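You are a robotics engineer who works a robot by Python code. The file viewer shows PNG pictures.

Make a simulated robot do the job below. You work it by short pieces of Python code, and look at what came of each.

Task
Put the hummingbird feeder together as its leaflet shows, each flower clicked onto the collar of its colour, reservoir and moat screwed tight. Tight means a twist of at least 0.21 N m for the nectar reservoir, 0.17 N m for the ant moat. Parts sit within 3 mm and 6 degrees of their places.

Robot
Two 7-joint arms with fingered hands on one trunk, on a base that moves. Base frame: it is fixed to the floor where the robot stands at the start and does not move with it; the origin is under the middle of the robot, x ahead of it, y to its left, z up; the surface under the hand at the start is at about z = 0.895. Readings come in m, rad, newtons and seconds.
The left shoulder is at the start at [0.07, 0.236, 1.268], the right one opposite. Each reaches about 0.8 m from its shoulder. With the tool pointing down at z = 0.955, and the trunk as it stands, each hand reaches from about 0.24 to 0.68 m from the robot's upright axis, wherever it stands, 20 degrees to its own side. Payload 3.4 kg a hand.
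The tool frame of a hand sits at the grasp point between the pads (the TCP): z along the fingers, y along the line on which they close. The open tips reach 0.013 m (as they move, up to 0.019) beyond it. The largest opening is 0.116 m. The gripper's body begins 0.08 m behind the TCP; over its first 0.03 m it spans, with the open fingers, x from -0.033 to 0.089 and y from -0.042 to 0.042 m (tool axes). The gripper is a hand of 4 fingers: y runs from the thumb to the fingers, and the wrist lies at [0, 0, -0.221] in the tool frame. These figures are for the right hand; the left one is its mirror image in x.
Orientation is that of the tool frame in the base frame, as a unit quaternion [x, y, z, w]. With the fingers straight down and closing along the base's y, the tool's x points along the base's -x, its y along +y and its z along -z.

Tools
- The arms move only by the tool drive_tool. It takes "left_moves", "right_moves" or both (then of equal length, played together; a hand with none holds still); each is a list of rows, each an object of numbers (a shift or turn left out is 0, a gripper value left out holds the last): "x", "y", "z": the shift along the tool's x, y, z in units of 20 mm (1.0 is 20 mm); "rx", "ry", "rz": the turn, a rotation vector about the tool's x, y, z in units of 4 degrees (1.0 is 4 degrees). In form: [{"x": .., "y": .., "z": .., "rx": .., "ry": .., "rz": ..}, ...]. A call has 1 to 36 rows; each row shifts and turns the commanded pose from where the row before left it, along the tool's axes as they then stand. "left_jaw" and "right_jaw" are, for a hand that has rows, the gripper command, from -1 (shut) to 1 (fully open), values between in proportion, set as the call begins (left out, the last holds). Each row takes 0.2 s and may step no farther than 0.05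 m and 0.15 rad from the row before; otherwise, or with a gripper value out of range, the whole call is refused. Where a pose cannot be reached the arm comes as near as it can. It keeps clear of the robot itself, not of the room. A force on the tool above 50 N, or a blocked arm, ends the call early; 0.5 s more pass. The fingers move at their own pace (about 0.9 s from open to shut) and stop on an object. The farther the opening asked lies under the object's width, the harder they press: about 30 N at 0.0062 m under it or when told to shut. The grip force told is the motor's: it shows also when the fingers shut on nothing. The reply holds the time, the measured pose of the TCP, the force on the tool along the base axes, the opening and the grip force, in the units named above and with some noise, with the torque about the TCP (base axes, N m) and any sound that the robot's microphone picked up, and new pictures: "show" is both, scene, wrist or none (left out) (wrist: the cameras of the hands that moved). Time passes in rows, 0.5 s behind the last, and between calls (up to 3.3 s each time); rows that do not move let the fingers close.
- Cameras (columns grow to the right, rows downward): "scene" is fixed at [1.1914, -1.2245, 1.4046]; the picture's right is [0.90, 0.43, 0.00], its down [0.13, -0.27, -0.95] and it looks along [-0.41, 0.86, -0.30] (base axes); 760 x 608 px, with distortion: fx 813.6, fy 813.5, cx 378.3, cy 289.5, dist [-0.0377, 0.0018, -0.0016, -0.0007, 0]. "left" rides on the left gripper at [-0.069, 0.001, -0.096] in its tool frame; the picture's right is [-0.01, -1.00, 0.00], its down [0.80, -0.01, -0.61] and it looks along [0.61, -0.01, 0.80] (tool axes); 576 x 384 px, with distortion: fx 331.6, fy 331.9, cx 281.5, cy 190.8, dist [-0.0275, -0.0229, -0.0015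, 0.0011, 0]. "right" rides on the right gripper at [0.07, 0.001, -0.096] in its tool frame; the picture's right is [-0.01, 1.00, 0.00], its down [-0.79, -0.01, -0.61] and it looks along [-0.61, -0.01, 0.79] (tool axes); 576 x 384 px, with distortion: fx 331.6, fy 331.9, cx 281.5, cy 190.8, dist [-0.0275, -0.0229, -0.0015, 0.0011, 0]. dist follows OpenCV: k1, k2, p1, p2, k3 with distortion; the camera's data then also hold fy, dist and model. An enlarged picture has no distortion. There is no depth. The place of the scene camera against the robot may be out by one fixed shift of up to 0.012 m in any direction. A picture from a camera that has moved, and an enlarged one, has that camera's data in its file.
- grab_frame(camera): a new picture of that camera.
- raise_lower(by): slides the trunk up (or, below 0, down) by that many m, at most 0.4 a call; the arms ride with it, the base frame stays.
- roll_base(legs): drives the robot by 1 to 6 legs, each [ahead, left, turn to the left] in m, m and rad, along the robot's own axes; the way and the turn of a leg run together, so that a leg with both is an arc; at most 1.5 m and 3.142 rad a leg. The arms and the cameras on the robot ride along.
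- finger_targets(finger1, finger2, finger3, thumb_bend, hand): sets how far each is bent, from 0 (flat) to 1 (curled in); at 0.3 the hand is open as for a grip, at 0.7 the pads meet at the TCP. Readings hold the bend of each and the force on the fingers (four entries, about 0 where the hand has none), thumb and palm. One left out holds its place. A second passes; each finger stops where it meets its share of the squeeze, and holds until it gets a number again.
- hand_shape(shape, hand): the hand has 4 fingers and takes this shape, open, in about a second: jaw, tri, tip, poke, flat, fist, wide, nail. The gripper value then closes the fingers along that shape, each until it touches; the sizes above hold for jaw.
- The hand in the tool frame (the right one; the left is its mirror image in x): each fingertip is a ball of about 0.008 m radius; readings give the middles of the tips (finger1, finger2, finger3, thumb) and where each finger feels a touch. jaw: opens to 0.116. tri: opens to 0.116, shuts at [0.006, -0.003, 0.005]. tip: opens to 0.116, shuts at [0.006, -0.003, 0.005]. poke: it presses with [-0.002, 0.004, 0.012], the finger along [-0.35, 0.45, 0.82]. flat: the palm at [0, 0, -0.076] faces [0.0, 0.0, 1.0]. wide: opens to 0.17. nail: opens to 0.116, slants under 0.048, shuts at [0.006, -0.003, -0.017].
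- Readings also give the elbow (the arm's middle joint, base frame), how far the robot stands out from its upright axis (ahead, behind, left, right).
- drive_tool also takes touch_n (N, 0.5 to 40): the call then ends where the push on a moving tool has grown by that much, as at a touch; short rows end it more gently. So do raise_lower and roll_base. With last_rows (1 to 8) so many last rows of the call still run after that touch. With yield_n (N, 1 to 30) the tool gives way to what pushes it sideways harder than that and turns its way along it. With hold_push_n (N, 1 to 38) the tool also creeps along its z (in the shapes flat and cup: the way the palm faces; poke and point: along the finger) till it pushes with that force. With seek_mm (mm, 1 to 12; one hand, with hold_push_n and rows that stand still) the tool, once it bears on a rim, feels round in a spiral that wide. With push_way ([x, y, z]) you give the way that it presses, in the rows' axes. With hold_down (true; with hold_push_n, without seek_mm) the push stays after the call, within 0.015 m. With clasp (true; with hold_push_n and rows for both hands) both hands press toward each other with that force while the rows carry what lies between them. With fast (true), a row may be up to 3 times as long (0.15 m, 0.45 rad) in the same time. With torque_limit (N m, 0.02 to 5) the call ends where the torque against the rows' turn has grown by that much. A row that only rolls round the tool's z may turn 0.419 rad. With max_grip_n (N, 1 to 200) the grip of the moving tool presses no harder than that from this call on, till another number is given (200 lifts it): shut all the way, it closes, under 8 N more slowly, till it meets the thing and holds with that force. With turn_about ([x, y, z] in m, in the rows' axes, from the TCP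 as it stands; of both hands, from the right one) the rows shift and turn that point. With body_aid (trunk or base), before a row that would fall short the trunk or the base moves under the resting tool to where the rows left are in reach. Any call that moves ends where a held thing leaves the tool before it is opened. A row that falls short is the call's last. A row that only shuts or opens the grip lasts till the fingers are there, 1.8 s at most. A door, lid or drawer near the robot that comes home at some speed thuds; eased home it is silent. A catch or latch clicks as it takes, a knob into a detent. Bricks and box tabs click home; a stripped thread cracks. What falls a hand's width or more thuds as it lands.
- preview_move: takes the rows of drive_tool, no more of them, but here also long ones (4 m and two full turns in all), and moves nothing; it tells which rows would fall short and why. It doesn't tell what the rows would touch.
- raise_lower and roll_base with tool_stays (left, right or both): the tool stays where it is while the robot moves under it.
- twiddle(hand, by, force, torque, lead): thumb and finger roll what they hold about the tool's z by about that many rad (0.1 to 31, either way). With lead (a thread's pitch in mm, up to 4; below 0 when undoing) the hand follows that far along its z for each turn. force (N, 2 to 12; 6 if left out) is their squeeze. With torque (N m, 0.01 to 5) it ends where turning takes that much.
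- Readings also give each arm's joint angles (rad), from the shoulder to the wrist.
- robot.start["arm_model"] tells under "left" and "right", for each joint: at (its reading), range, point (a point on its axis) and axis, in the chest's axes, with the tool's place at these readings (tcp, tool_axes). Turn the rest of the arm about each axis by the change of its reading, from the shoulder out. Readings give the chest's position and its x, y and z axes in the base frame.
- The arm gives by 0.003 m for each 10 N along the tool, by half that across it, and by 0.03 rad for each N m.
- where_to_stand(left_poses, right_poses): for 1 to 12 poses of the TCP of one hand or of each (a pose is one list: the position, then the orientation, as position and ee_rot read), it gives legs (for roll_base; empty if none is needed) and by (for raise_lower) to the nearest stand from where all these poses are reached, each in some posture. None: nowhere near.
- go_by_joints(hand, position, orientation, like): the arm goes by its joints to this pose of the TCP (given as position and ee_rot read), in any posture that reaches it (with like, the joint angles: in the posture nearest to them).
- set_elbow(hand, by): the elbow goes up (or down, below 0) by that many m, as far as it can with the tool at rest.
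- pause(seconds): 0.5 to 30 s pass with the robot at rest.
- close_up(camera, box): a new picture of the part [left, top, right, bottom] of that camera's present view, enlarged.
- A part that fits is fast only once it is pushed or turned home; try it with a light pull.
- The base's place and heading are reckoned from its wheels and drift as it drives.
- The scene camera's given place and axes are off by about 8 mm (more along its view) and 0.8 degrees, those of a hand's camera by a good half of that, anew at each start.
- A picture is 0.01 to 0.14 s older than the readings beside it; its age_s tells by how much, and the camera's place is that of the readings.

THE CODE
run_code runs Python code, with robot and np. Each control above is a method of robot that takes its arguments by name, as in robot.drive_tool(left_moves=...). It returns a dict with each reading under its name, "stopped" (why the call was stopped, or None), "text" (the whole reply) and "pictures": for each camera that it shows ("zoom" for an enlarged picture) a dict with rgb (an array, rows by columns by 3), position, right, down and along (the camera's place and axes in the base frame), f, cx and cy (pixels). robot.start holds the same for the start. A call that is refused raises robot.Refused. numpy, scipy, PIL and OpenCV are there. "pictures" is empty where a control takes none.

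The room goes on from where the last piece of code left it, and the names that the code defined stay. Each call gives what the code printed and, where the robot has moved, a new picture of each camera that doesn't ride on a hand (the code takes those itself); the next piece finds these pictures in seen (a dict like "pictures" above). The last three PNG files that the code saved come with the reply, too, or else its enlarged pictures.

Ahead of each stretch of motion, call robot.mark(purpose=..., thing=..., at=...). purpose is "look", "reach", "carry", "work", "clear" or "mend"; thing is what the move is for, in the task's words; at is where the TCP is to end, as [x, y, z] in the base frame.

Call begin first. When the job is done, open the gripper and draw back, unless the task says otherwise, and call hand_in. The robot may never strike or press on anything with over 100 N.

Request:
begin()

```text
The code runs in /workdir/runs/start0.
time: 0.0
left_position: [0.4253, 0.2081, 1.1815]
left_ee_rot: [-0.001, 1.0, 0.0, -0.002]
left_contact_force: [0.2, 0.5, 0.7]
left_wrist_torque: [0.0, -0.01, -0.03]
left_grip_width: 0.1158
left_gripper_force: 0.1
left_shape: jaw
left_bend: [0.3, 0.3, 0.3, 0.3]
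left_finger forces: [0.1, 0.0, 0.0, 0.0, 0.0, 0.1]
left_fingertips: [[-0.0187, 0.0661, 0.0052], [0.0191, 0.0661, 0.0045], [0.0185, -0.0658, 0.0057], [-0.0197, -0.0659, 0.0057]]
left_joint angles: [1.517, 0.883, -1.073, 1.915, -1.442, 2.011, -0.518]
left_elbow: [0.2645, 0.4339, 1.2737]
right_position: [0.3677, -0.1855, 1.1961]
right_ee_rot: [0.001, 1.0, 0.001, 0.001]
right_contact_force: [-0.8, -0.1, 0.1]
right_wrist_torque: [-0.01, 0.03, -0.03]
right_grip_width: 0.1157
right_gripper_force: 0.0
right_shape: jaw
right_bend: [0.3, 0.3, 0.3, 0.3]
right_finger forces: [0.0, 0.0, 0.0, 0.1, 0.0, 0.0]
right_fingertips: [[0.0189, 0.0656, 0.0045], [-0.0182, 0.0664, 0.0048], [-0.019, -0.0661, 0.0051], [0.0188, -0.066, 0.0048]]
right_joint angles: [-0.237, 2.489, 0.599, 2.117, -0.703, 1.281, 2.388]
right_elbow: [0.1464, -0.3886, 1.4839]
trunk travel left (down, up): [-0.775, 0.165]
robot x, y, heading: [-0.0026, 0.0031, -0.003]
stands out: [0.522, 0.263, 0.505, 0.463]
chest position: [0.003, 0.0004, 1.2675]
chest axes: [[1.0, 0.0, -0.0023], [0.0, 1.0, -0.0002], [0.0023, 0.0002, 1.0]]
at 0 s; pictures: scene
```

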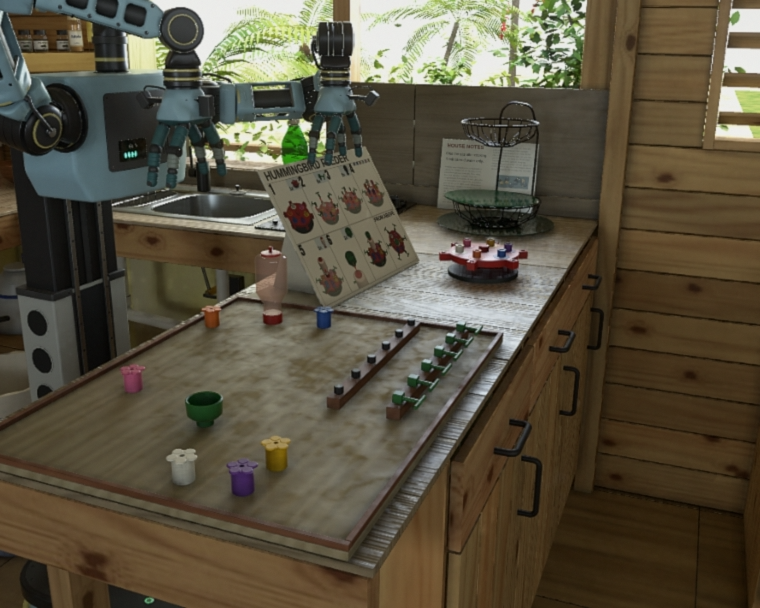

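```python
from PIL import Image
def save(p,name):
    Image.fromarray(np.asarray(p['rgb']).astype(np.uint8)).save(name)
print(robot.start.keys())
print({k:(v if k!='rgb' else v.shape) for k,v in robot.start['pictures']['scene'].items()})
print(robot.start['arm_model'])
r=robot.close_up(camera='scene',box=[250,140,430,310]); save(r['pictures']['zoom'],'a.png')
print(r['text'])
r=robot.close_up(camera='scene',box=[425,215,545,300]); save(r['pictures']['zoom'],'b.png')
r=robot.close_up(camera='scene',box=[315,305,505,440]); save(r['pictures']['zoom'],'c.png')
```

```text
dict_keys(['stopped', 'text', 'time', 'left_position', 'left_ee_rot', 'left_contact_force', 'left_wrist_torque', 'left_grip_width', 'left_gripper_force', 'left_shape', 'left_bend', 'left_finger forces', 'left_fingertips', 'left_joint angles', 'left_elbow', 'right_position', 'right_ee_rot', 'right_contact_force', 'right_wrist_torque', 'right_grip_width', 'right_gripper_force', 'right_shape', 'right_bend', 'right_finger forces', 'right_fingertips', 'right_joint angles', 'right_elbow', 'trunk travel left (down, up)', 'robot x, y, heading', 'stands out', 'chest position', 'chest axes', 'pictures', 'arm_model'])
{'position': array([ 1.1914, -1.2245,  1.4046]), 'right': array([0.9008, 0.4343, 0.    ]), 'down': array([ 0.1309, -0.2714, -0.9535]), 'along': array([-0.4141,  0.8589, -0.3013]), 'f': 813.6, 'cx': 378.3, 'cy': 289.5, 'fy': 813.5, 'dist': array([-0.0377,  0.0018, -0.0016, -0.0007,  0.    ]), 'model': 'radial', 'age_s': 0.028, 'rgb': (608, 760, 3)}
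{'left': {'at': [1.51739, 0.88261, -1.07285, 1.91515, -1.44251, 2.01027, -0.51801], 'range': [[-1.15192, 2.96706], [-0.40143, 2.56563], [-2.56563, 2.56563], [0.03491, 2.51327], [-2.86234, 2.86234], [-2.00713, 2.00713], [-3.00197, 3.00197]], 'point': [[0.0671, 0.169, 0.0003], [0.0671, 0.2359, 0.0003], [0.1191, 0.2993, -0.0024], [0.2607, 0.4311, 0.0041], [0.328, 0.3702, 0.049], [0.4202, 0.208, 0.1372], [0.4204, 0.208, 0.0822]], 'axis': [[0.0, -1.0, -0.0002], [0.0511, -0.0002, 0.9987], [-0.6343, -0.7724, 0.0323], [0.3235, -0.3032, -0.8963], [-0.4467, 0.7861, -0.4272], [0.8687, 0.4954, 0.0032], [-0.0037, 0.0, 1.0]], 'slides': [False, False, False, False, False, False, False], 'tcp': [0.421, 0.208, -0.0843], 'tool_axes': [[-1.0, -0.0002, -0.0037], [-0.0002, 1.0, 0.0], [0.0037, 0.0, -1.0]]}, 'right': {'at': [-0.23684, 2.48954, 0.5983, 2.11726, -0.70302, 1.28072, 2.38674], 'range': [[-1.15192, 2.96706], [-0.40143, 2.56563], [-2.56563, 2.56563], [0.03491, 2.51327], [-2.86234, 2.86234], [-2.00713, 2.00713], [-3.00197, 3.00197]], 'point': [[0.0671, -0.1694, 0.0002], [0.0671, -0.2363, 0.0002], [0.0822, -0.2861, 0.0636], [0.1429, -0.3895, 0.2156], [0.2245, -0.3299, 0.2093], [0.3605, -0.1859, 0.1512], [0.3607, -0.1858, 0.0962]], 'axis': [[0.0, -1.0, -0.0002], [-0.9726, 0.0, 0.2323], [0.1846, -0.607, 0.7729], [-0.4313, 0.6567, 0.6187], [0.6586, 0.6978, -0.2816], [-0.7277, 0.6859, -0.0022], [0.0048, 0.0019, -1.0]], 'slides': [False, False, False, False, False, False, False], 'tcp': [0.3615, -0.1855, -0.0702], 'tool_axes': [[-1.0, 0.001, -0.0048], [0.001, 1.0, 0.0019], [0.0048, 0.0019, -1.0]]}}
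3.56 times; it has an f, cx and cy of its own
at 0 s; pictures: a.png, b.png, c.png
```

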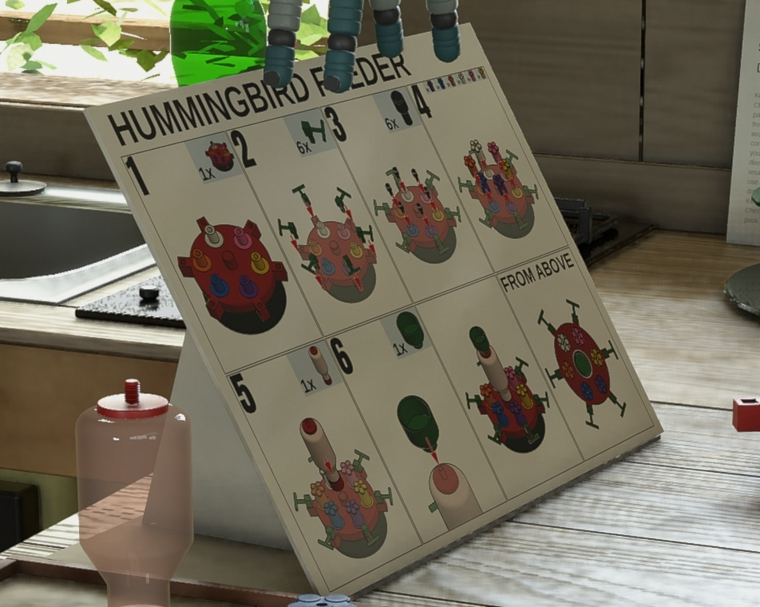

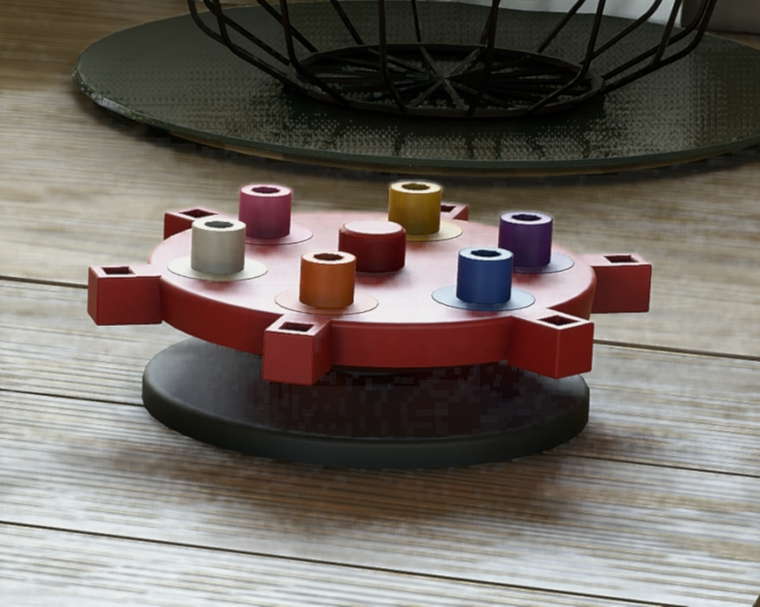

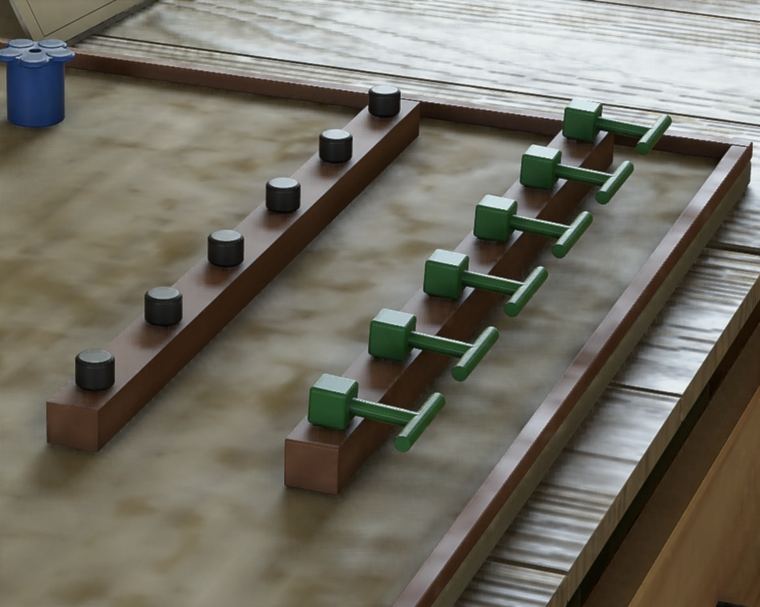

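```python
r=robot.close_up(camera='scene',box=[270,160,345,230]); save(r['pictures']['zoom'],'a.png')
r=robot.close_up(camera='scene',box=[325,150,400,220]); save(r['pictures']['zoom'],'b.png')
r=robot.close_up(camera='scene',box=[300,200,420,300]); save(r['pictures']['zoom'],'c.png')
```

```text
at 0 s; pictures: a.png, b.png, c.png
```

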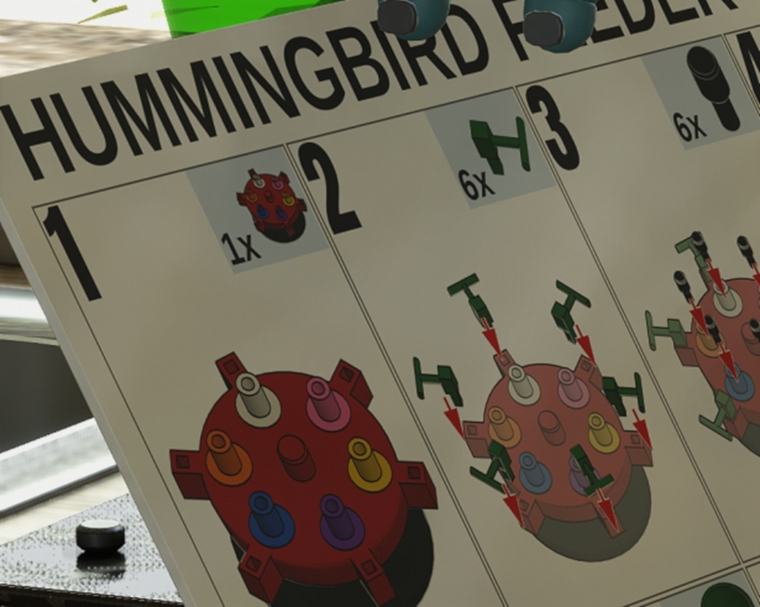

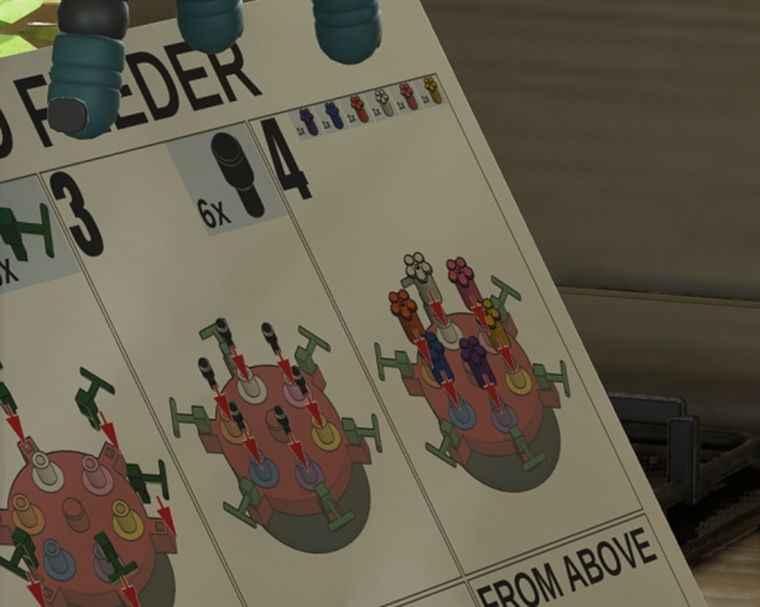

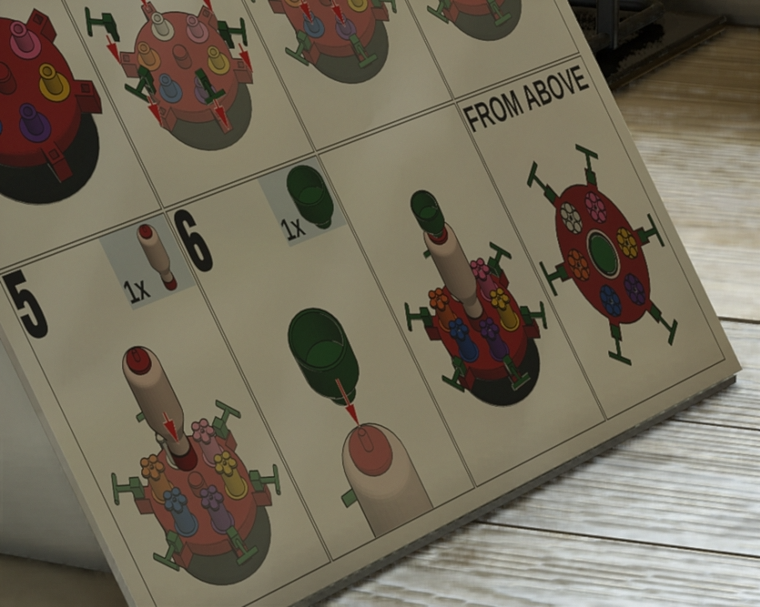

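```python
L0=robot.grab_frame(camera='left')['pictures']['left']; save(L0,'a.png')
R0=robot.grab_frame(camera='right')['pictures']['right']; save(R0,'b.png')
for p in (L0,R0): print({k:v for k,v in p.items() if k!='rgb'})
r=robot.close_up(camera='scene',box=[100,230,340,510]); save(r['pictures']['zoom'],'c.png')
```

```text
{'position': array([0.4973, 0.2088, 1.2777]), 'right': array([ 9.e-03, -1.e+00,  6.e-04]), 'down': array([-0.7936, -0.0067,  0.6084]), 'along': array([-0.6084, -0.006 , -0.7936]), 'f': 331.6, 'cx': 281.5, 'cy': 190.8, 'fy': 331.9, 'dist': array([-0.0275, -0.0229, -0.0015,  0.0011,  0.    ]), 'model': 'radial', 'age_s': 0.029}
{'position': array([ 0.2974, -0.1842,  1.2931]), 'right': array([0.0106, 0.9999, 0.001 ]), 'down': array([ 0.7951, -0.0091,  0.6064]), 'along': array([ 0.6064, -0.0056, -0.7952]), 'f': 331.6, 'cx': 281.5, 'cy': 190.8, 'fy': 331.9, 'dist': array([-0.0275, -0.0229, -0.0015,  0.0011,  0.    ]), 'model': 'radial', 'age_s': 0.032}
at 0 s; pictures: a.png, b.png, c.png
```

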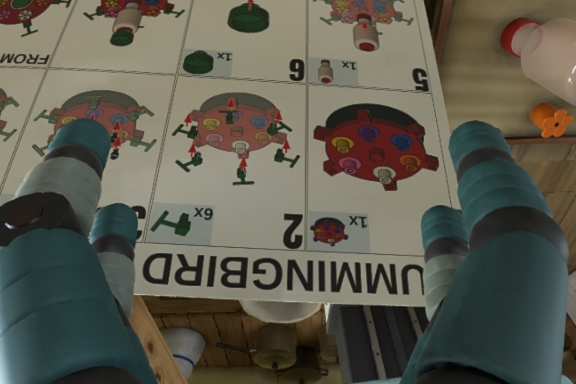

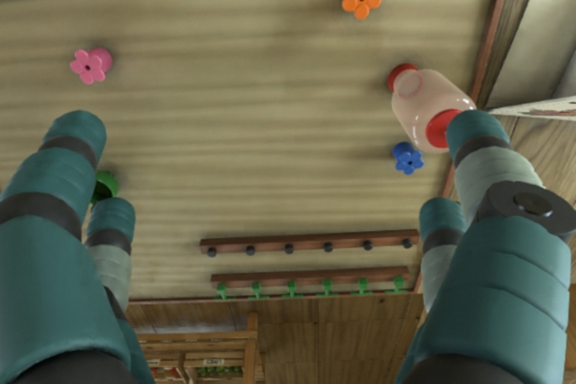

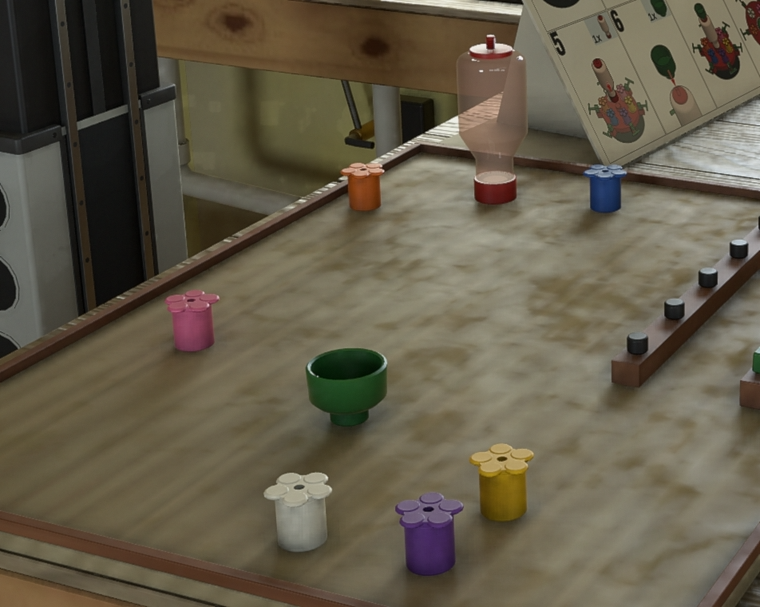

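```python
import cv2
from scipy.spatial.transform import Rotation as Rot
np.set_printoptions(precision=4,suppress=True,linewidth=160)
def ray(p,u,v):
    f=p['f']; fy=p.get('fy',f)
    if p.get('dist') is not None and np.any(np.asarray(p['dist'])!=0):
        K=np.array([[f,0,p['cx']],[0,fy,p['cy']],[0,0,1.]])
        x,y=cv2.undistortPoints(np.array([[[u,v]]],float),K,np.asarray(p['dist'],float))[0,0]
    else:
        x,y=(u-p['cx'])/f,(v-p['cy'])/fy
    d=x*np.asarray(p['right'])+y*np.asarray(p['down'])+np.asarray(p['along'])
    return np.asarray(p['position'],float),d/np.linalg.norm(d)
def onz(p,u,v,z):
    o,d=ray(p,u,v); return o+d*(z-o[2])/d[2]
def proj(p,X):
    X=np.asarray(X,float)-p['position']
    x,y,z=X@p['right'],X@p['down'],X@p['along']
    x/=z;y/=z
    if p.get('dist') is not None:
        k1,k2,p1,p2,k3=p['dist']; r2=x*x+y*y
        s=1+k1*r2+k2*r2*r2+k3*r2**3
        x,y=x*s+2*p1*x*y+p2*(r2+2*x*x), y*s+p1*(r2+2*y*y)+2*p2*x*y
    return np.array([p['f']*x+p['cx'],p.get('fy',p['f'])*y+p['cy']]).T
def tri(*obs):
    A=np.zeros((3,3));b=np.zeros(3);rs=[]
    for p,u,v in obs:
        o,d=ray(p,u,v);M=np.eye(3)-np.outer(d,d);A+=M;b+=M@o;rs.append((M,o))
    X=np.linalg.solve(A,b)
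    return X,[np.linalg.norm(M@(X-o)) for M,o in rs]
S0=robot.start['pictures']['scene']
for n,s,r in [('pink',(133,368),(87.5,68)),('blue',(323,309),(410,163)),('orange',(211,308),(361,2))]:
    print(n,tri((S0,*s),(R0,*r)))
print('orange L',tri((S0,211,308),(L0,556,123)))
for n,s in dict(pink=(133,389),orange=(211,325),blue=(324,326),res=(273,322),moat=(205,424),white=(183,481),purple=(243,490),yellow=(277,467),base=(483,275)).items():
    print(n,onz(S0,*s,0.897))
r=robot.close_up(camera='left',box=[150,60,450,260]); Image.fromarray(r['pictures']['zoom']['rgb'][::-1,::-1].copy()).save('a.png')
r=robot.close_up(camera='left',box=[0,0,260,200]); Image.fromarray(r['pictures']['zoom']['rgb'][::-1,::-1].copy()).save('b.png')
r=robot.close_up(camera='right',box=[190,180,430,340]); save(r['pictures']['zoom'],'c.png'); Z1=r['pictures']['zoom']
print({k:v for k,v in Z1.items() if k!='rgb'})
```

```text
pink (array([ 0.3986, -0.3942,  0.9391]), [np.float64(0.003831810251161559), np.float64(0.0038318102511615618)])
blue (array([ 0.5148, -0.0322,  0.9421]), [np.float64(0.008705807511063096), np.float64(0.008705807511062895)])
orange (array([ 0.337 , -0.1164,  0.9405]), [np.float64(0.009539685474581203), np.float64(0.00953968547458123)])
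orange L (array([ 0.3301, -0.1167,  0.9334]), [np.float64(0.0047522240287841445), np.float64(0.004752224028784242)])
pink [ 0.3781 -0.3827  0.897 ]
orange [ 0.3127 -0.1035  0.897 ]
blue [ 0.5005 -0.0182  0.897 ]
res [ 0.4056 -0.0405  0.897 ]
moat [ 0.5454 -0.428   0.897 ]
white [ 0.6132 -0.5599  0.897 ]
purple [ 0.6888 -0.5451  0.897 ]
yellow [ 0.6959 -0.4828  0.897 ]
base [0.6551 0.4174 0.897 ]
{'position': array([ 0.2974, -0.1842,  1.2931]), 'right': array([0.0106, 0.9999, 0.001 ]), 'down': array([ 0.7951, -0.0091,  0.6064]), 'along': array([ 0.6064, -0.0056, -0.7952]), 'f': 783.5, 'cx': 219.3, 'cy': 25.4, 'age_s': 0.032}
at 0 s; pictures: a.png, b.png, c.png
```

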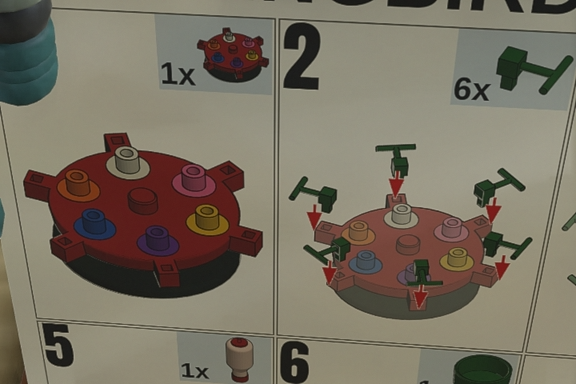

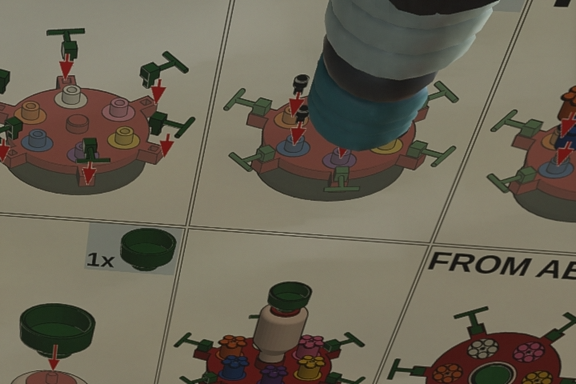

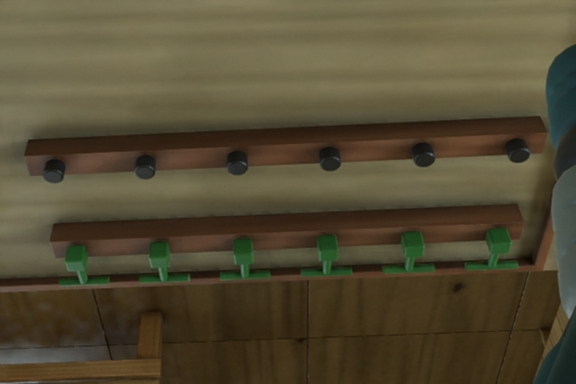

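```python
r=robot.close_up(camera='scene',box=[0,440,210,608]); save(r['pictures']['zoom'],'a.png')
r=robot.close_up(camera='scene',box=[0,50,330,430]); save(r['pictures']['zoom'],'b.png')
r=robot.close_up(camera='left',box=[110,250,440,384]); save(r['pictures']['zoom'],'c.png')
def onplane(p,u,v,ax,val):
    o,d=ray(p,u,v); return o+d*(val-o[ax])/d[ax]
for n,s in dict(tl1=(0,420),tl2=(245,290),tr1=(372,575),tr2=(597,222),tray_nr=(350,548),tray_fr=(502,334),tray_fl=(238,297),leaf_bl=(326,306),leaf_br=(418,262),basket=(495,222)).items():
    print(n,onz(S0,*s,0.895))
for n,s in dict(col=(95,300),colR=(66,300),colL=(120,280),chestfront=(135,170),chestbot=(130,198)).items():
    print(n,[onplane(S0,*s,1,y) for y in (-0.1,-0.05,0,0.05,0.1)])
print('leaf top-left',tri((S0,256,168),(L0,447,308)))
```

```text
tl1 [ 0.2803 -0.5416  0.895 ]
tl2 [0.2434 0.1047 0.895 ]
tr1 [ 0.8921 -0.6178  0.895 ]
tr2 [0.7737 1.0671 0.895 ]
tray_nr [ 0.8519 -0.5878  0.895 ]
tray_fr [0.8026 0.0873 0.895 ]
tray_fl [0.2575 0.0595 0.895 ]
leaf_bl [0.4455 0.0874 0.895 ]
leaf_br [0.482  0.4597 0.895 ]
basket [0.5133 0.9405 0.895 ]
col [array([ 0.0289, -0.1   ,  0.9029]), array([-0.0228, -0.05  ,  0.8806]), array([-0.0744,  0.    ,  0.8583]), array([-0.1261,  0.05  ,  0.836 ]), array([-0.1778,  0.1   ,  0.8137])]
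colR [array([-0.0508, -0.1   ,  0.8914]), array([-0.1061, -0.05  ,  0.8686]), array([-0.1613,  0.    ,  0.8458]), array([-0.2165,  0.05  ,  0.8229]), array([-0.2718,  0.1   ,  0.8001])]
colL [array([ 0.0999, -0.1   ,  0.9536]), array([ 0.0514, -0.05  ,  0.9335]), array([0.0028, 0.    , 0.9135]), array([-0.0457,  0.05  ,  0.8934]), array([-0.0942,  0.1   ,  0.8733])]
chestfront [array([ 0.162 , -0.1   ,  1.1691]), array([ 0.1163, -0.05  ,  1.1587]), array([0.0705, 0.    , 1.1482]), array([0.0247, 0.05  , 1.1377]), array([-0.0211,  0.1   ,  1.1272])]
chestbot [array([ 0.1441, -0.1   ,  1.1164]), array([ 0.0976, -0.05  ,  1.1036]), array([0.051 , 0.    , 1.0908]), array([0.0044, 0.05  , 1.078 ]), array([-0.0421,  0.1   ,  1.0652])]
leaf top-left (array([0.295 , 0.0922, 1.1509]), [np.float64(0.003550061002276773), np.float64(0.0035500610022767575)])
at 0 s; pictures: a.png, b.png, c.png
```

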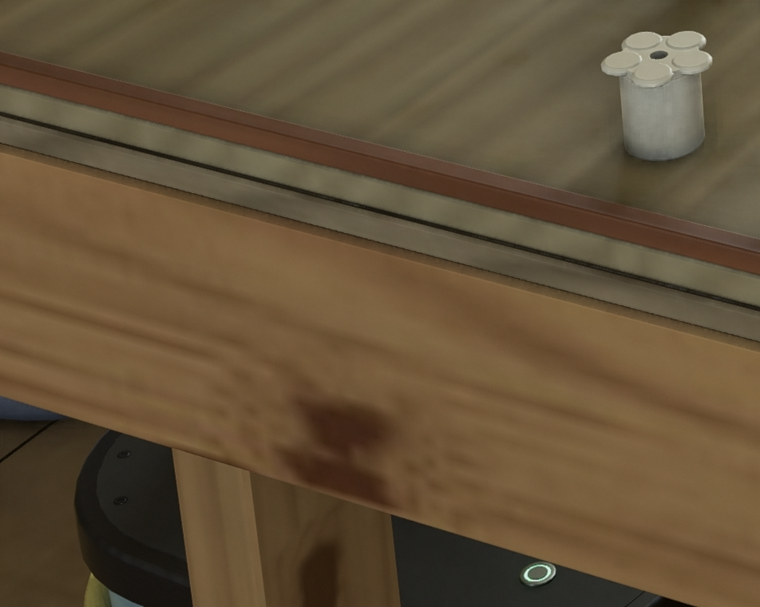

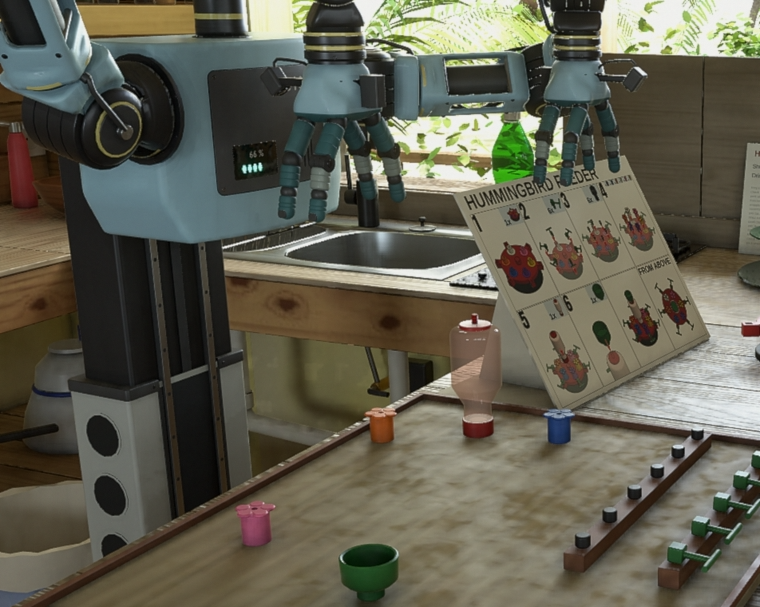

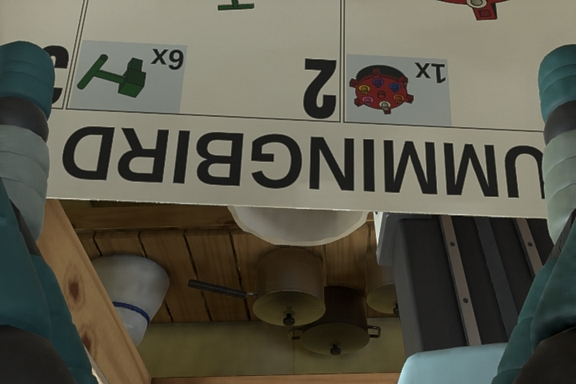

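```python
def Rdown(yaw=0,tilt=0):
    # yaw in deg about base z from the start orientation; tilt>0 points fingers toward +x (before yaw)
    return Rot.from_euler('z',yaw,degrees=True)*Rot.from_euler('y',-tilt,degrees=True)*Rot.from_quat([0,1,0,0])
def pose(p,R): return [float(x) for x in p]+[float(x) for x in R.as_quat()]
for nm,kw in [('perchR',dict(right_poses=[pose((0.77,-0.25,0.93),Rdown())])),
              ('perchL',dict(left_poses=[pose((0.76,0.03,0.93),Rdown())])),
              ('feedL',dict(left_poses=[pose((0.75,0.42,0.95),Rdown())])),
              ('feedR',dict(right_poses=[pose((0.75,0.42,0.95),Rdown())])),
              ('far',dict(right_poses=[pose((0.85,-0.2,0.95),Rdown())])),
              ('far2',dict(right_poses=[pose((0.95,-0.2,0.95),Rdown())])),
              ('purple',dict(right_poses=[pose((0.69,-0.545,0.92),Rdown())])),
              ]:
    r=robot.where_to_stand(**kw); print(nm,r['text'])
for n,s in dict(s1=(115,215),s2=(280,237)).items(): print(n,onz(S0,*s,0.895))
```

```text
perchR legs: [[0.075, -0.15, 0.0], [0.0, 0.0, 1.047]]
by: -0.1
perchL legs: [[0.075, 0.0, 0.0], [0.0, 0.0, -1.047]]
by: 0.0
feedL legs: [[0.075, 0.225, 0.0], [0.0, 0.0, -1.047]]
by: 0.0
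feedR legs: [[0.075, 0.375, 0.0], [0.0, 0.0, 1.047]]
by: 0.0
far legs: [[1.2, 0.0, 0.0]]
by: 0.0
far2 legs: [[1.2, 0.0, 0.0]]
by: 0.0
purple legs: [[0.075, -0.225, 0.0], [0.0, 0.0, 0.524]]
by: -0.1
s1 [-0.521   0.5456  0.895 ]
s2 [0.062  0.5266 0.895 ]
at 0 s; pictures: scene
```

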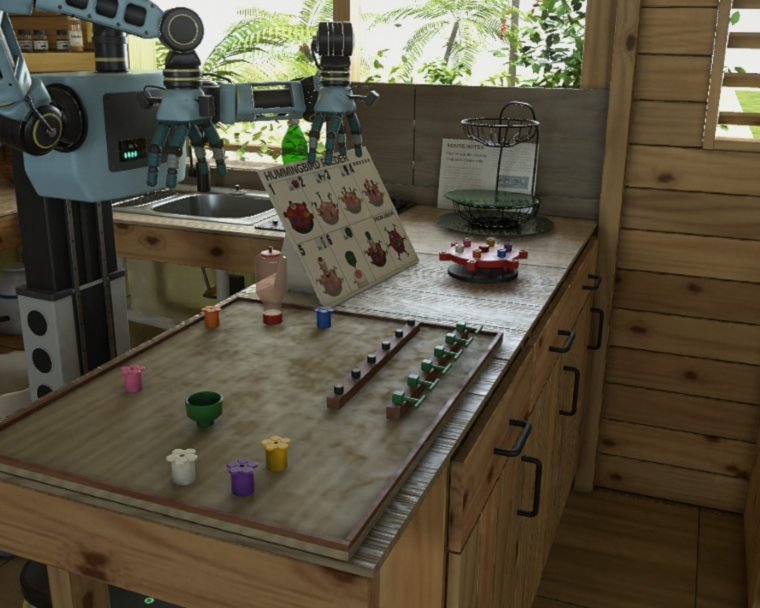

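```python
r=robot.close_up(camera='scene',box=[435,228,531,290]); ZB=r['pictures']['zoom']; print(r['text'],{k:v for k,v in ZB.items() if k!='rgb'})
a=ZB['rgb'].astype(float)/255; Image.fromarray((a**0.55*255).astype(np.uint8)).resize((a.shape[1]*3//2,a.shape[0]*3//2),Image.LANCZOS).save('a.png')
r=robot.close_up(camera='scene',box=[360,230,760,608]); a=r['pictures']['zoom']['rgb'].astype(float)/255; Image.fromarray((a**0.6*255).astype(np.uint8)).save('b.png')
r=robot.close_up(camera='right',box=[110,280,440,384]); a=r['pictures']['zoom']['rgb'].astype(float)/255; Image.fromarray((a**0.6*255).astype(np.uint8)).save('c.png')
for s in [(250,315),(255,380),(130,335)]: print(s,onz(R0,*s,0.0),onz(R0,*s,0.4))
for s in [(590,485),(750,510),(752,600),(530,608)]: print(s,onz(S0,*s,0.0))
for P in [(0.3,-1.5),(0.6,-1.6),(1.0,-1.6),(1.5,-1.5),(0,-1.8),(-0.5,-1.5),(-0.8,-0.5),(-0.9,0),(1.8,-0.8),(1.9,0),(1.9,0.5),(0.8,0.5),(0.8,-0.5)]:
    print(P,robot.where_to_stand(right_poses=[pose((*P,1.0),Rdown())])['text'].replace('\n',' '))
```

```text
7.90 times; it has an f, cx and cy of its own {'position': array([ 1.1914, -1.2245,  1.4046]), 'right': array([0.9008, 0.4343, 0.    ]), 'down': array([ 0.1309, -0.2714, -0.9535]), 'along': array([-0.4141,  0.8589, -0.3013]), 'f': 6429.0, 'cx': -448.5, 'cy': 544.4, 'age_s': 0.028}
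(250, 315) [ 2.3616 -0.4232  0.    ] [ 1.7231 -0.3492  0.4   ]
(255, 380) [ 3.3982 -0.4527  0.    ] [ 2.439  -0.3697  0.4   ]
(130, 335) [ 2.6368 -1.3498  0.    ] [ 1.9132 -0.9892  0.4   ]
(590, 485) [0.8044 1.17   0.    ]
(750, 510) [1.288  1.2318 0.    ]
(752, 600) [1.3112 0.7756 0.    ]
(530, 608) [0.7921 0.5015 0.    ]
(0.3, -1.5) legs: [[0.15, -0.825, 0.0]] by: 0.0
(0.6, -1.6) legs: [[0.3, -0.975, 0.0]] by: 0.0
(1.0, -1.6) legs: [[0.6, -1.05, 0.0]] by: 0.0
(1.5, -1.5) legs: [[1.05, -1.05, 0.0]] by: 0.0
(0, -1.8) legs: [[0.0, -1.125, 0.0]] by: 0.0
(-0.5, -1.5) legs: [[-0.45, -0.825, 0.0]] by: 0.0
(-0.8, -0.5) legs: [[-0.45, -0.225, 0.0]] by: 0.0
(-0.9, 0) legs: [[-0.225, 0.0, 0.0], [0.0, 0.0, -1.571]] by: 0.0
(1.8, -0.8) legs: [[1.2, -0.45, 0.0], [0.0, 0.0, 0.524]] by: 0.0
(1.9, 0) legs: [[1.2, 0.075, 0.0], [0.0, 0.0, 1.047]] by: 0.0
(1.9, 0.5) legs: [[1.2, 0.375, 0.0], [0.0, 0.0, 1.571]] by: 0.0
(0.8, 0.5) legs: [[0.075, 0.45, 0.0], [0.0, 0.0, 1.047]] by: 0.0
(0.8, -0.5) legs: [[0.6, -0.75, 0.0], [0.0, 0.0, 0.262]] by: 0.0
at 0 s; pictures: scene, a.png, b.png, c.png
```

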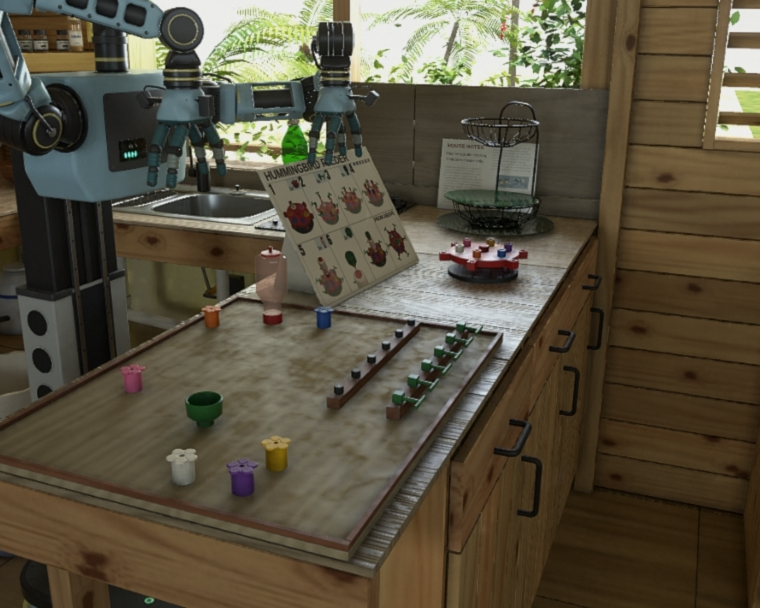

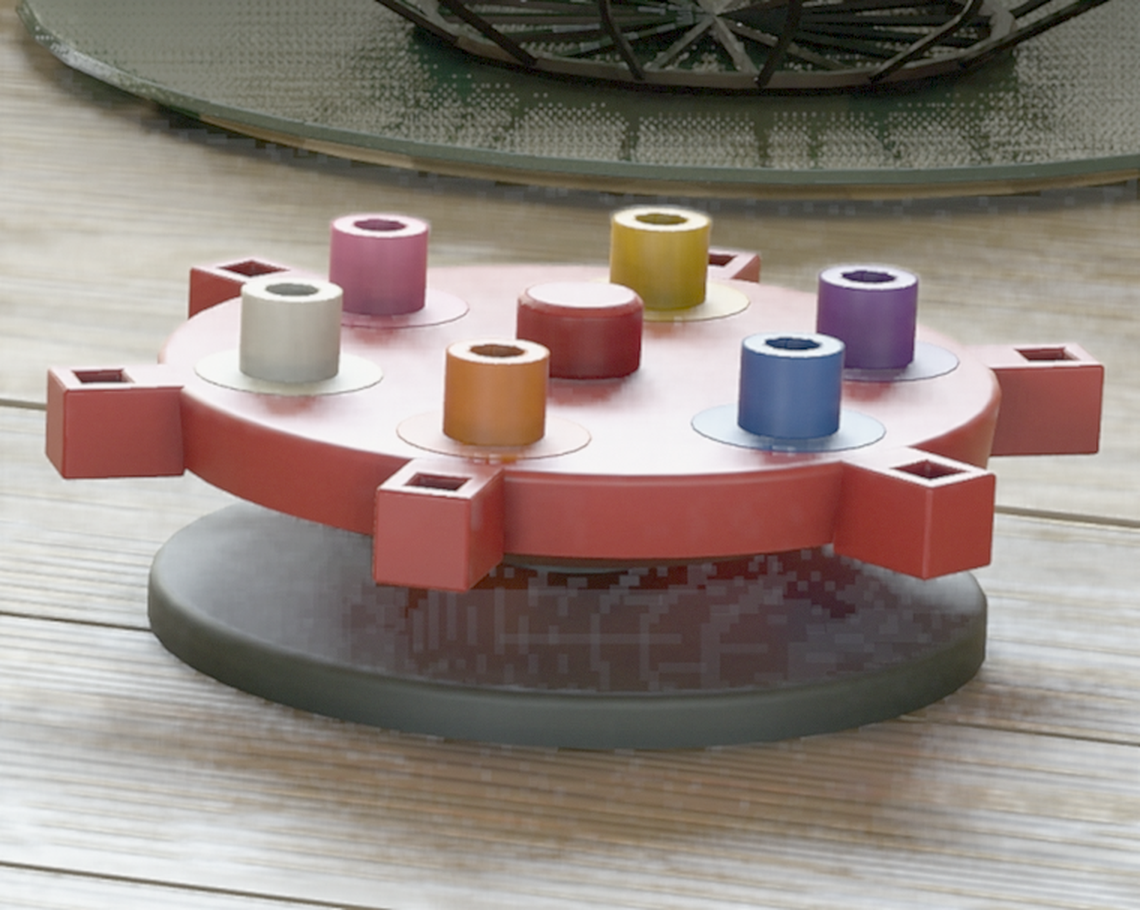

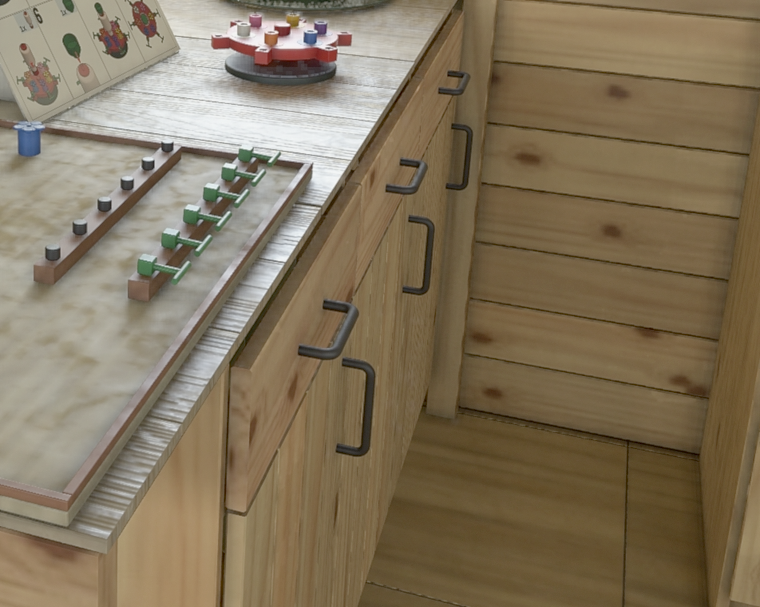

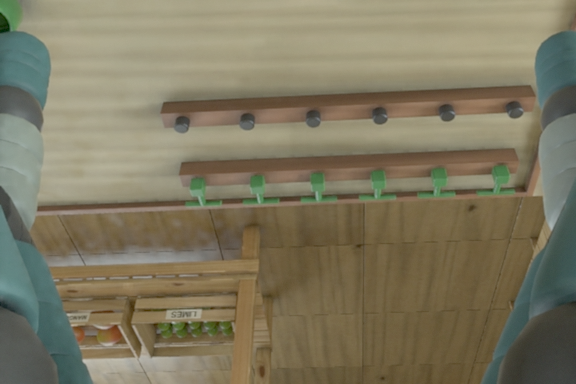

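```python
r=robot.close_up(camera='scene',box=[315,305,505,440]); ZR=r['pictures']['zoom']; save(ZR,'a.png')
ps=[(333,385),(392,317),(446,257),(495,201),(541,151),(583,104)]
pr=[(76,260),(159,257),(243,254),(327,250),(413,246),(499,242)]
for a,b in zip(ps,pr): print('perch',tri((ZR,*a),(Z1,*b)))
ps=[(95,356),(163,293),(225,236),(282,183),(335,135),(384,90)]
pr=[(53,173),(145,169),(237,165),(330,161),(424,156),(518,152)]
for a,b in zip(ps,pr): print('ins',tri((ZR,*a),(Z1,*b)))
AM=robot.start['arm_model']
def fk(side,q,allp=False):
    m=AM[side]; R=np.eye(3); t=np.zeros(3); pts=[];axs=[]
    for i in range(7):
        p=np.array(m['point'][i]); a=np.array(m['axis'][i]); a=a/np.linalg.norm(a)
        pts.append(R@p+t); axs.append(R@a)
        Ri=Rot.from_rotvec(a*(q[i]-m['at'][i])).as_matrix()
        t=R@(p-Ri@p)+t; R=R@Ri
    P=R@np.array(m['tcp'])+t; RR=R@np.array(m['tool_axes']).T
    return (P,RR,np.array(pts),np.array(axs)) if allp else (P,RR)
for s in ('left','right'):
    for q in ([0,0,0,0,0,0,0],[0,0,0,1.57,0,0,0],[0,1.57,0,0,0,0,0]):
        P,RR,pts,axs=fk(s,q,True); print(s,q,P,'sh',pts[1],'el',pts[3],'wr',pts[5],np.linalg.norm(pts[5]-pts[1]),RR.T.round(2).tolist())
    print([round(np.linalg.norm(fk(s,[0,0,0,e,0,0,0],True)[2][5]-np.array(AM[s]['point'][1])),3) for e in (0,0.2,0.4,0.6,0.8,1.0,1.5,2,2.5)])
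```

```text
perch (array([ 0.778 , -0.2963,  0.9385]), [np.float64(0.004436222892240948), np.float64(0.004436222892240673)])
perch (array([ 0.7736, -0.2353,  0.9392]), [np.float64(0.004730309572072659), np.float64(0.0047303095720725935)])
perch (array([ 0.7695, -0.1745,  0.9395]), [np.float64(0.005262062100855136), np.float64(0.0052620621008549065)])
perch (array([ 0.765 , -0.1141,  0.9399]), [np.float64(0.005230093103335152), np.float64(0.0052300931033354555)])
perch (array([ 0.7609, -0.0531,  0.9397]), [np.float64(0.005501260941370652), np.float64(0.005501260941370717)])
perch (array([0.7566, 0.0073, 0.94  ]), [np.float64(0.005528320470868428), np.float64(0.005528320470868481)])
ins (array([ 0.6893, -0.302 ,  0.9339]), [np.float64(0.00474683984251396), np.float64(0.004746839842513837)])
ins (array([ 0.6849, -0.2405,  0.9341]), [np.float64(0.005458493848860702), np.float64(0.00545849384886066)])
ins (array([ 0.6807, -0.1796,  0.9343]), [np.float64(0.0060434719620298125), np.float64(0.006043471962029753)])
ins (array([ 0.6764, -0.1189,  0.9348]), [np.float64(0.006496865335305916), np.float64(0.006496865335305973)])
ins (array([ 0.6721, -0.0581,  0.9347]), [np.float64(0.006712956359195862), np.float64(0.006712956359196118)])
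ins (array([0.6682, 0.0018, 0.9352]), [np.float64(0.006913339433300695), np.float64(0.006913339433300668)])
left [0, 0, 0, 0, 0, 0, 0] [ 0.0689  0.2361 -0.7981] sh [0.0671 0.2359 0.0003] el [ 0.0964  0.236  -0.2731] wr [ 0.0684  0.236  -0.5766] 0.5769432567277472 [[0.0, 1.0, 0.0], [1.0, -0.0, 0.0], [0.0, 0.0, -1.0]]
left [0, 0, 0, 1.57, 0, 0, 0] [ 0.6214  0.236  -0.301 ] sh [0.0671 0.2359 0.0003] el [ 0.0964  0.236  -0.2731] wr [ 0.3999  0.236  -0.3013] 0.4491850894761503 [[-0.0, 1.0, 0.0], [-0.0, -0.0, 1.0], [1.0, 0.0, 0.0]]
left [0, 1.57, 0, 0, 0, 0, 0] [ 0.0671  1.0343 -0.0002] sh [0.0671 0.2359 0.0003] el [0.0958 0.5094 0.0002] wr [ 0.0671  0.8128 -0.    ] 0.5769432567277475 [[-0.0, 0.0, 1.0], [1.0, -0.0, 0.0], [0.0, 1.0, -0.0]]
[np.float64(0.577), np.float64(0.58), np.float64(0.577), np.float64(0.568), np.float64(0.554), np.float64(0.534), np.float64(0.462), np.float64(0.361), np.float64(0.238)]
right [0, 0, 0, 0, 0, 0, 0] [ 0.069  -0.2361 -0.7982] sh [ 0.0671 -0.2363  0.0002] el [ 0.0964 -0.2362 -0.2732] wr [ 0.0684 -0.2361 -0.5768] 0.5770031967906757 [[0.0, 1.0, 0.0], [1.0, -0.0, 0.0], [0.0, 0.0, -1.0]]
right [0, 0, 0, 1.57, 0, 0, 0] [ 0.6214 -0.2362 -0.301 ] sh [ 0.0671 -0.2363  0.0002] el [ 0.0964 -0.2362 -0.2732] wr [ 0.4    -0.2362 -0.3014] 0.449190902269097 [[0.0, 1.0, 0.0], [-0.0, -0.0, 1.0], [1.0, -0.0, 0.0]]
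right [0, 1.57, 0, 0, 0, 0, 0] [ 0.067  -1.0347 -0.0007] sh [ 0.0671 -0.2363  0.0002] el [ 0.0957 -0.5098 -0.0001] wr [ 0.067  -0.8133 -0.0005] 0.5770031967906754 [[0.0, 0.0, -1.0], [1.0, -0.0, 0.0], [-0.0, -1.0, -0.0]]
[np.float64(0.577), np.float64(0.58), np.float64(0.577), np.float64(0.568), np.float64(0.554), np.float64(0.534), np.float64(0.462), np.float64(0.361), np.float64(0.238)]
at 0 s; pictures: a.png
```

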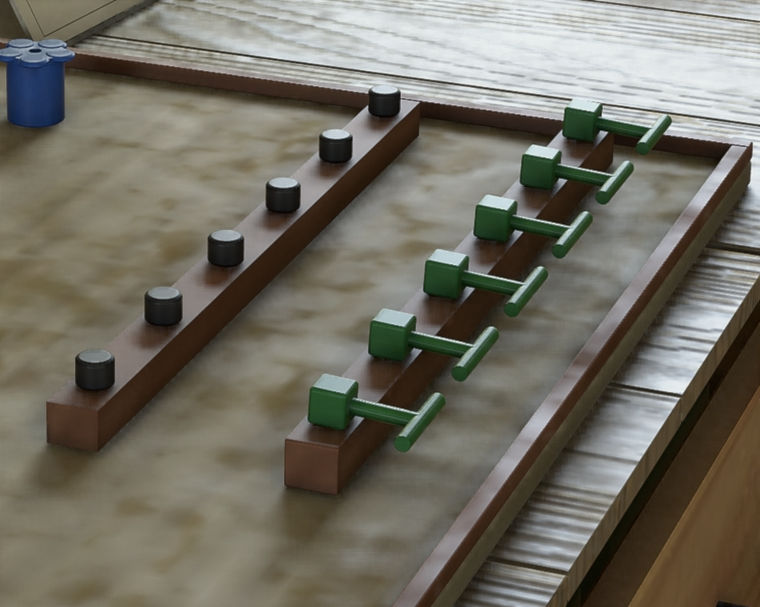

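```python
for P in [(1.2,0.0),(1.2,0.3),(1.2,0.5),(1.2,0.7),(1.1,0.8),(1.0,0.9),(0.9,0.9),(1.2,0.9),(1.4,0.4),(1.5,0.7),(1.3,-0.3),(1.4,-0.4),(1.2,-0.6),(1.0,-0.7),(0.9,-0.9),(0.7,-1.0),(0.5,-1.1)]:
    print(P,'R',robot.where_to_stand(right_poses=[pose((*P,1.0),Rdown())])['text'].replace('\n',' '),' L',robot.where_to_stand(left_poses=[pose((*P,1.0),Rdown())])['text'].replace('\n',' '))
allp=[pose((0.778,-0.296,0.93),Rdown()),pose((0.757,0.007,0.93),Rdown()),pose((0.69,-0.30,0.93),Rdown()),pose((0.57,0.45,0.95),Rdown()),pose((0.66,0.52,0.95),Rdown())]
print(robot.where_to_stand(left_poses=allp)['text'])
print(robot.where_to_stand(right_poses=allp)['text'])
```

```text
(1.2, 0.0) R legs: [[1.125, 0.45, 0.0]] by: 0.1  L legs: [[1.125, -0.525, 0.0]] by: 0.0
(1.2, 0.3) R legs: [[1.125, 0.45, 0.0]] by: -0.4  L legs: [[1.2, -0.225, 0.0]] by: 0.0
(1.2, 0.5) R legs: [[1.2, 0.225, 0.0], [0.0, 0.0, 1.047]] by: 0.0  L legs: [[1.2, 0.0, 0.0]] by: 0.0
(1.2, 0.7) R legs: [[1.125, 0.45, 0.0], [0.0, 0.0, 1.047]] by: 0.0  L legs: [[1.2, 0.075, 0.0]] by: 0.0
(1.1, 0.8) R legs: [[1.125, 0.45, 0.0], [0.0, 0.0, 1.571]] by: 0.0  L legs: [[1.2, 0.15, 0.0]] by: 0.0
(1.0, 0.9) R legs: [[1.125, 0.45, 0.0], [0.0, 0.0, 1.571]] by: -0.1  L legs: [[1.125, 0.45, 0.0]] by: 0.0
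(0.9, 0.9) R legs: [[1.125, 0.45, 0.0], [0.0, 0.0, -1.571]] by: 0.0  L legs: [[1.125, 0.45, 0.0]] by: 0.0
(1.2, 0.9) R legs: [[1.125, 0.45, 0.0], [0.0, 0.0, 1.571]] by: 0.0  L legs: [[1.2, 0.225, 0.0]] by: 0.0
(1.4, 0.4) R legs: [[1.125, 0.45, 0.0]] by: 0.0  L legs: [[1.2, -0.075, 0.0]] by: 0.0
(1.5, 0.7) R legs: [[1.125, 0.45, 0.0], [0.0, 0.0, 0.524]] by: 0.0  L legs: [[1.2, 0.075, 0.0]] by: 0.0
(1.3, -0.3) R legs: [[1.2, 0.225, 0.0]] by: 0.0  L legs: [[0.825, -0.75, 0.0]] by: 0.0
(1.4, -0.4) R legs: [[1.2, 0.075, 0.0]] by: 0.0  L legs: [[0.9, -0.75, 0.0]] by: 0.0
(1.2, -0.6) R legs: [[0.9, -0.75, 0.0]] by: 0.0  L legs: [[0.675, -0.825, 0.0]] by: 0.0
(1.0, -0.7) R legs: [[0.6, -0.75, 0.0], [0.0, 0.0, 0.262]] by: 0.0  L legs: [[0.525, -0.825, 0.0]] by: 0.0
(0.9, -0.9) R legs: [[0.45, -0.825, 0.0]] by: 0.0  L legs: [[0.45, -0.9, 0.0]] by: 0.0
(0.7, -1.0) R legs: [[0.225, -0.825, 0.0]] by: 0.0  L legs: [[0.45, -0.825, 0.0]] by: 0.0
(0.5, -1.1) R legs: [[0.075, -0.675, 0.0]] by: 0.0  L legs: [[0.225, -0.975, 0.0]] by: 0.0
legs: [[1.2, 0.075, 0.0], [0.0, 0.0, 1.571]]
by: -0.1
legs: [[1.2, 0.225, 0.0], [0.0, 0.0, -1.571]]
by: -0.1
at 0 s; pictures: scene
```

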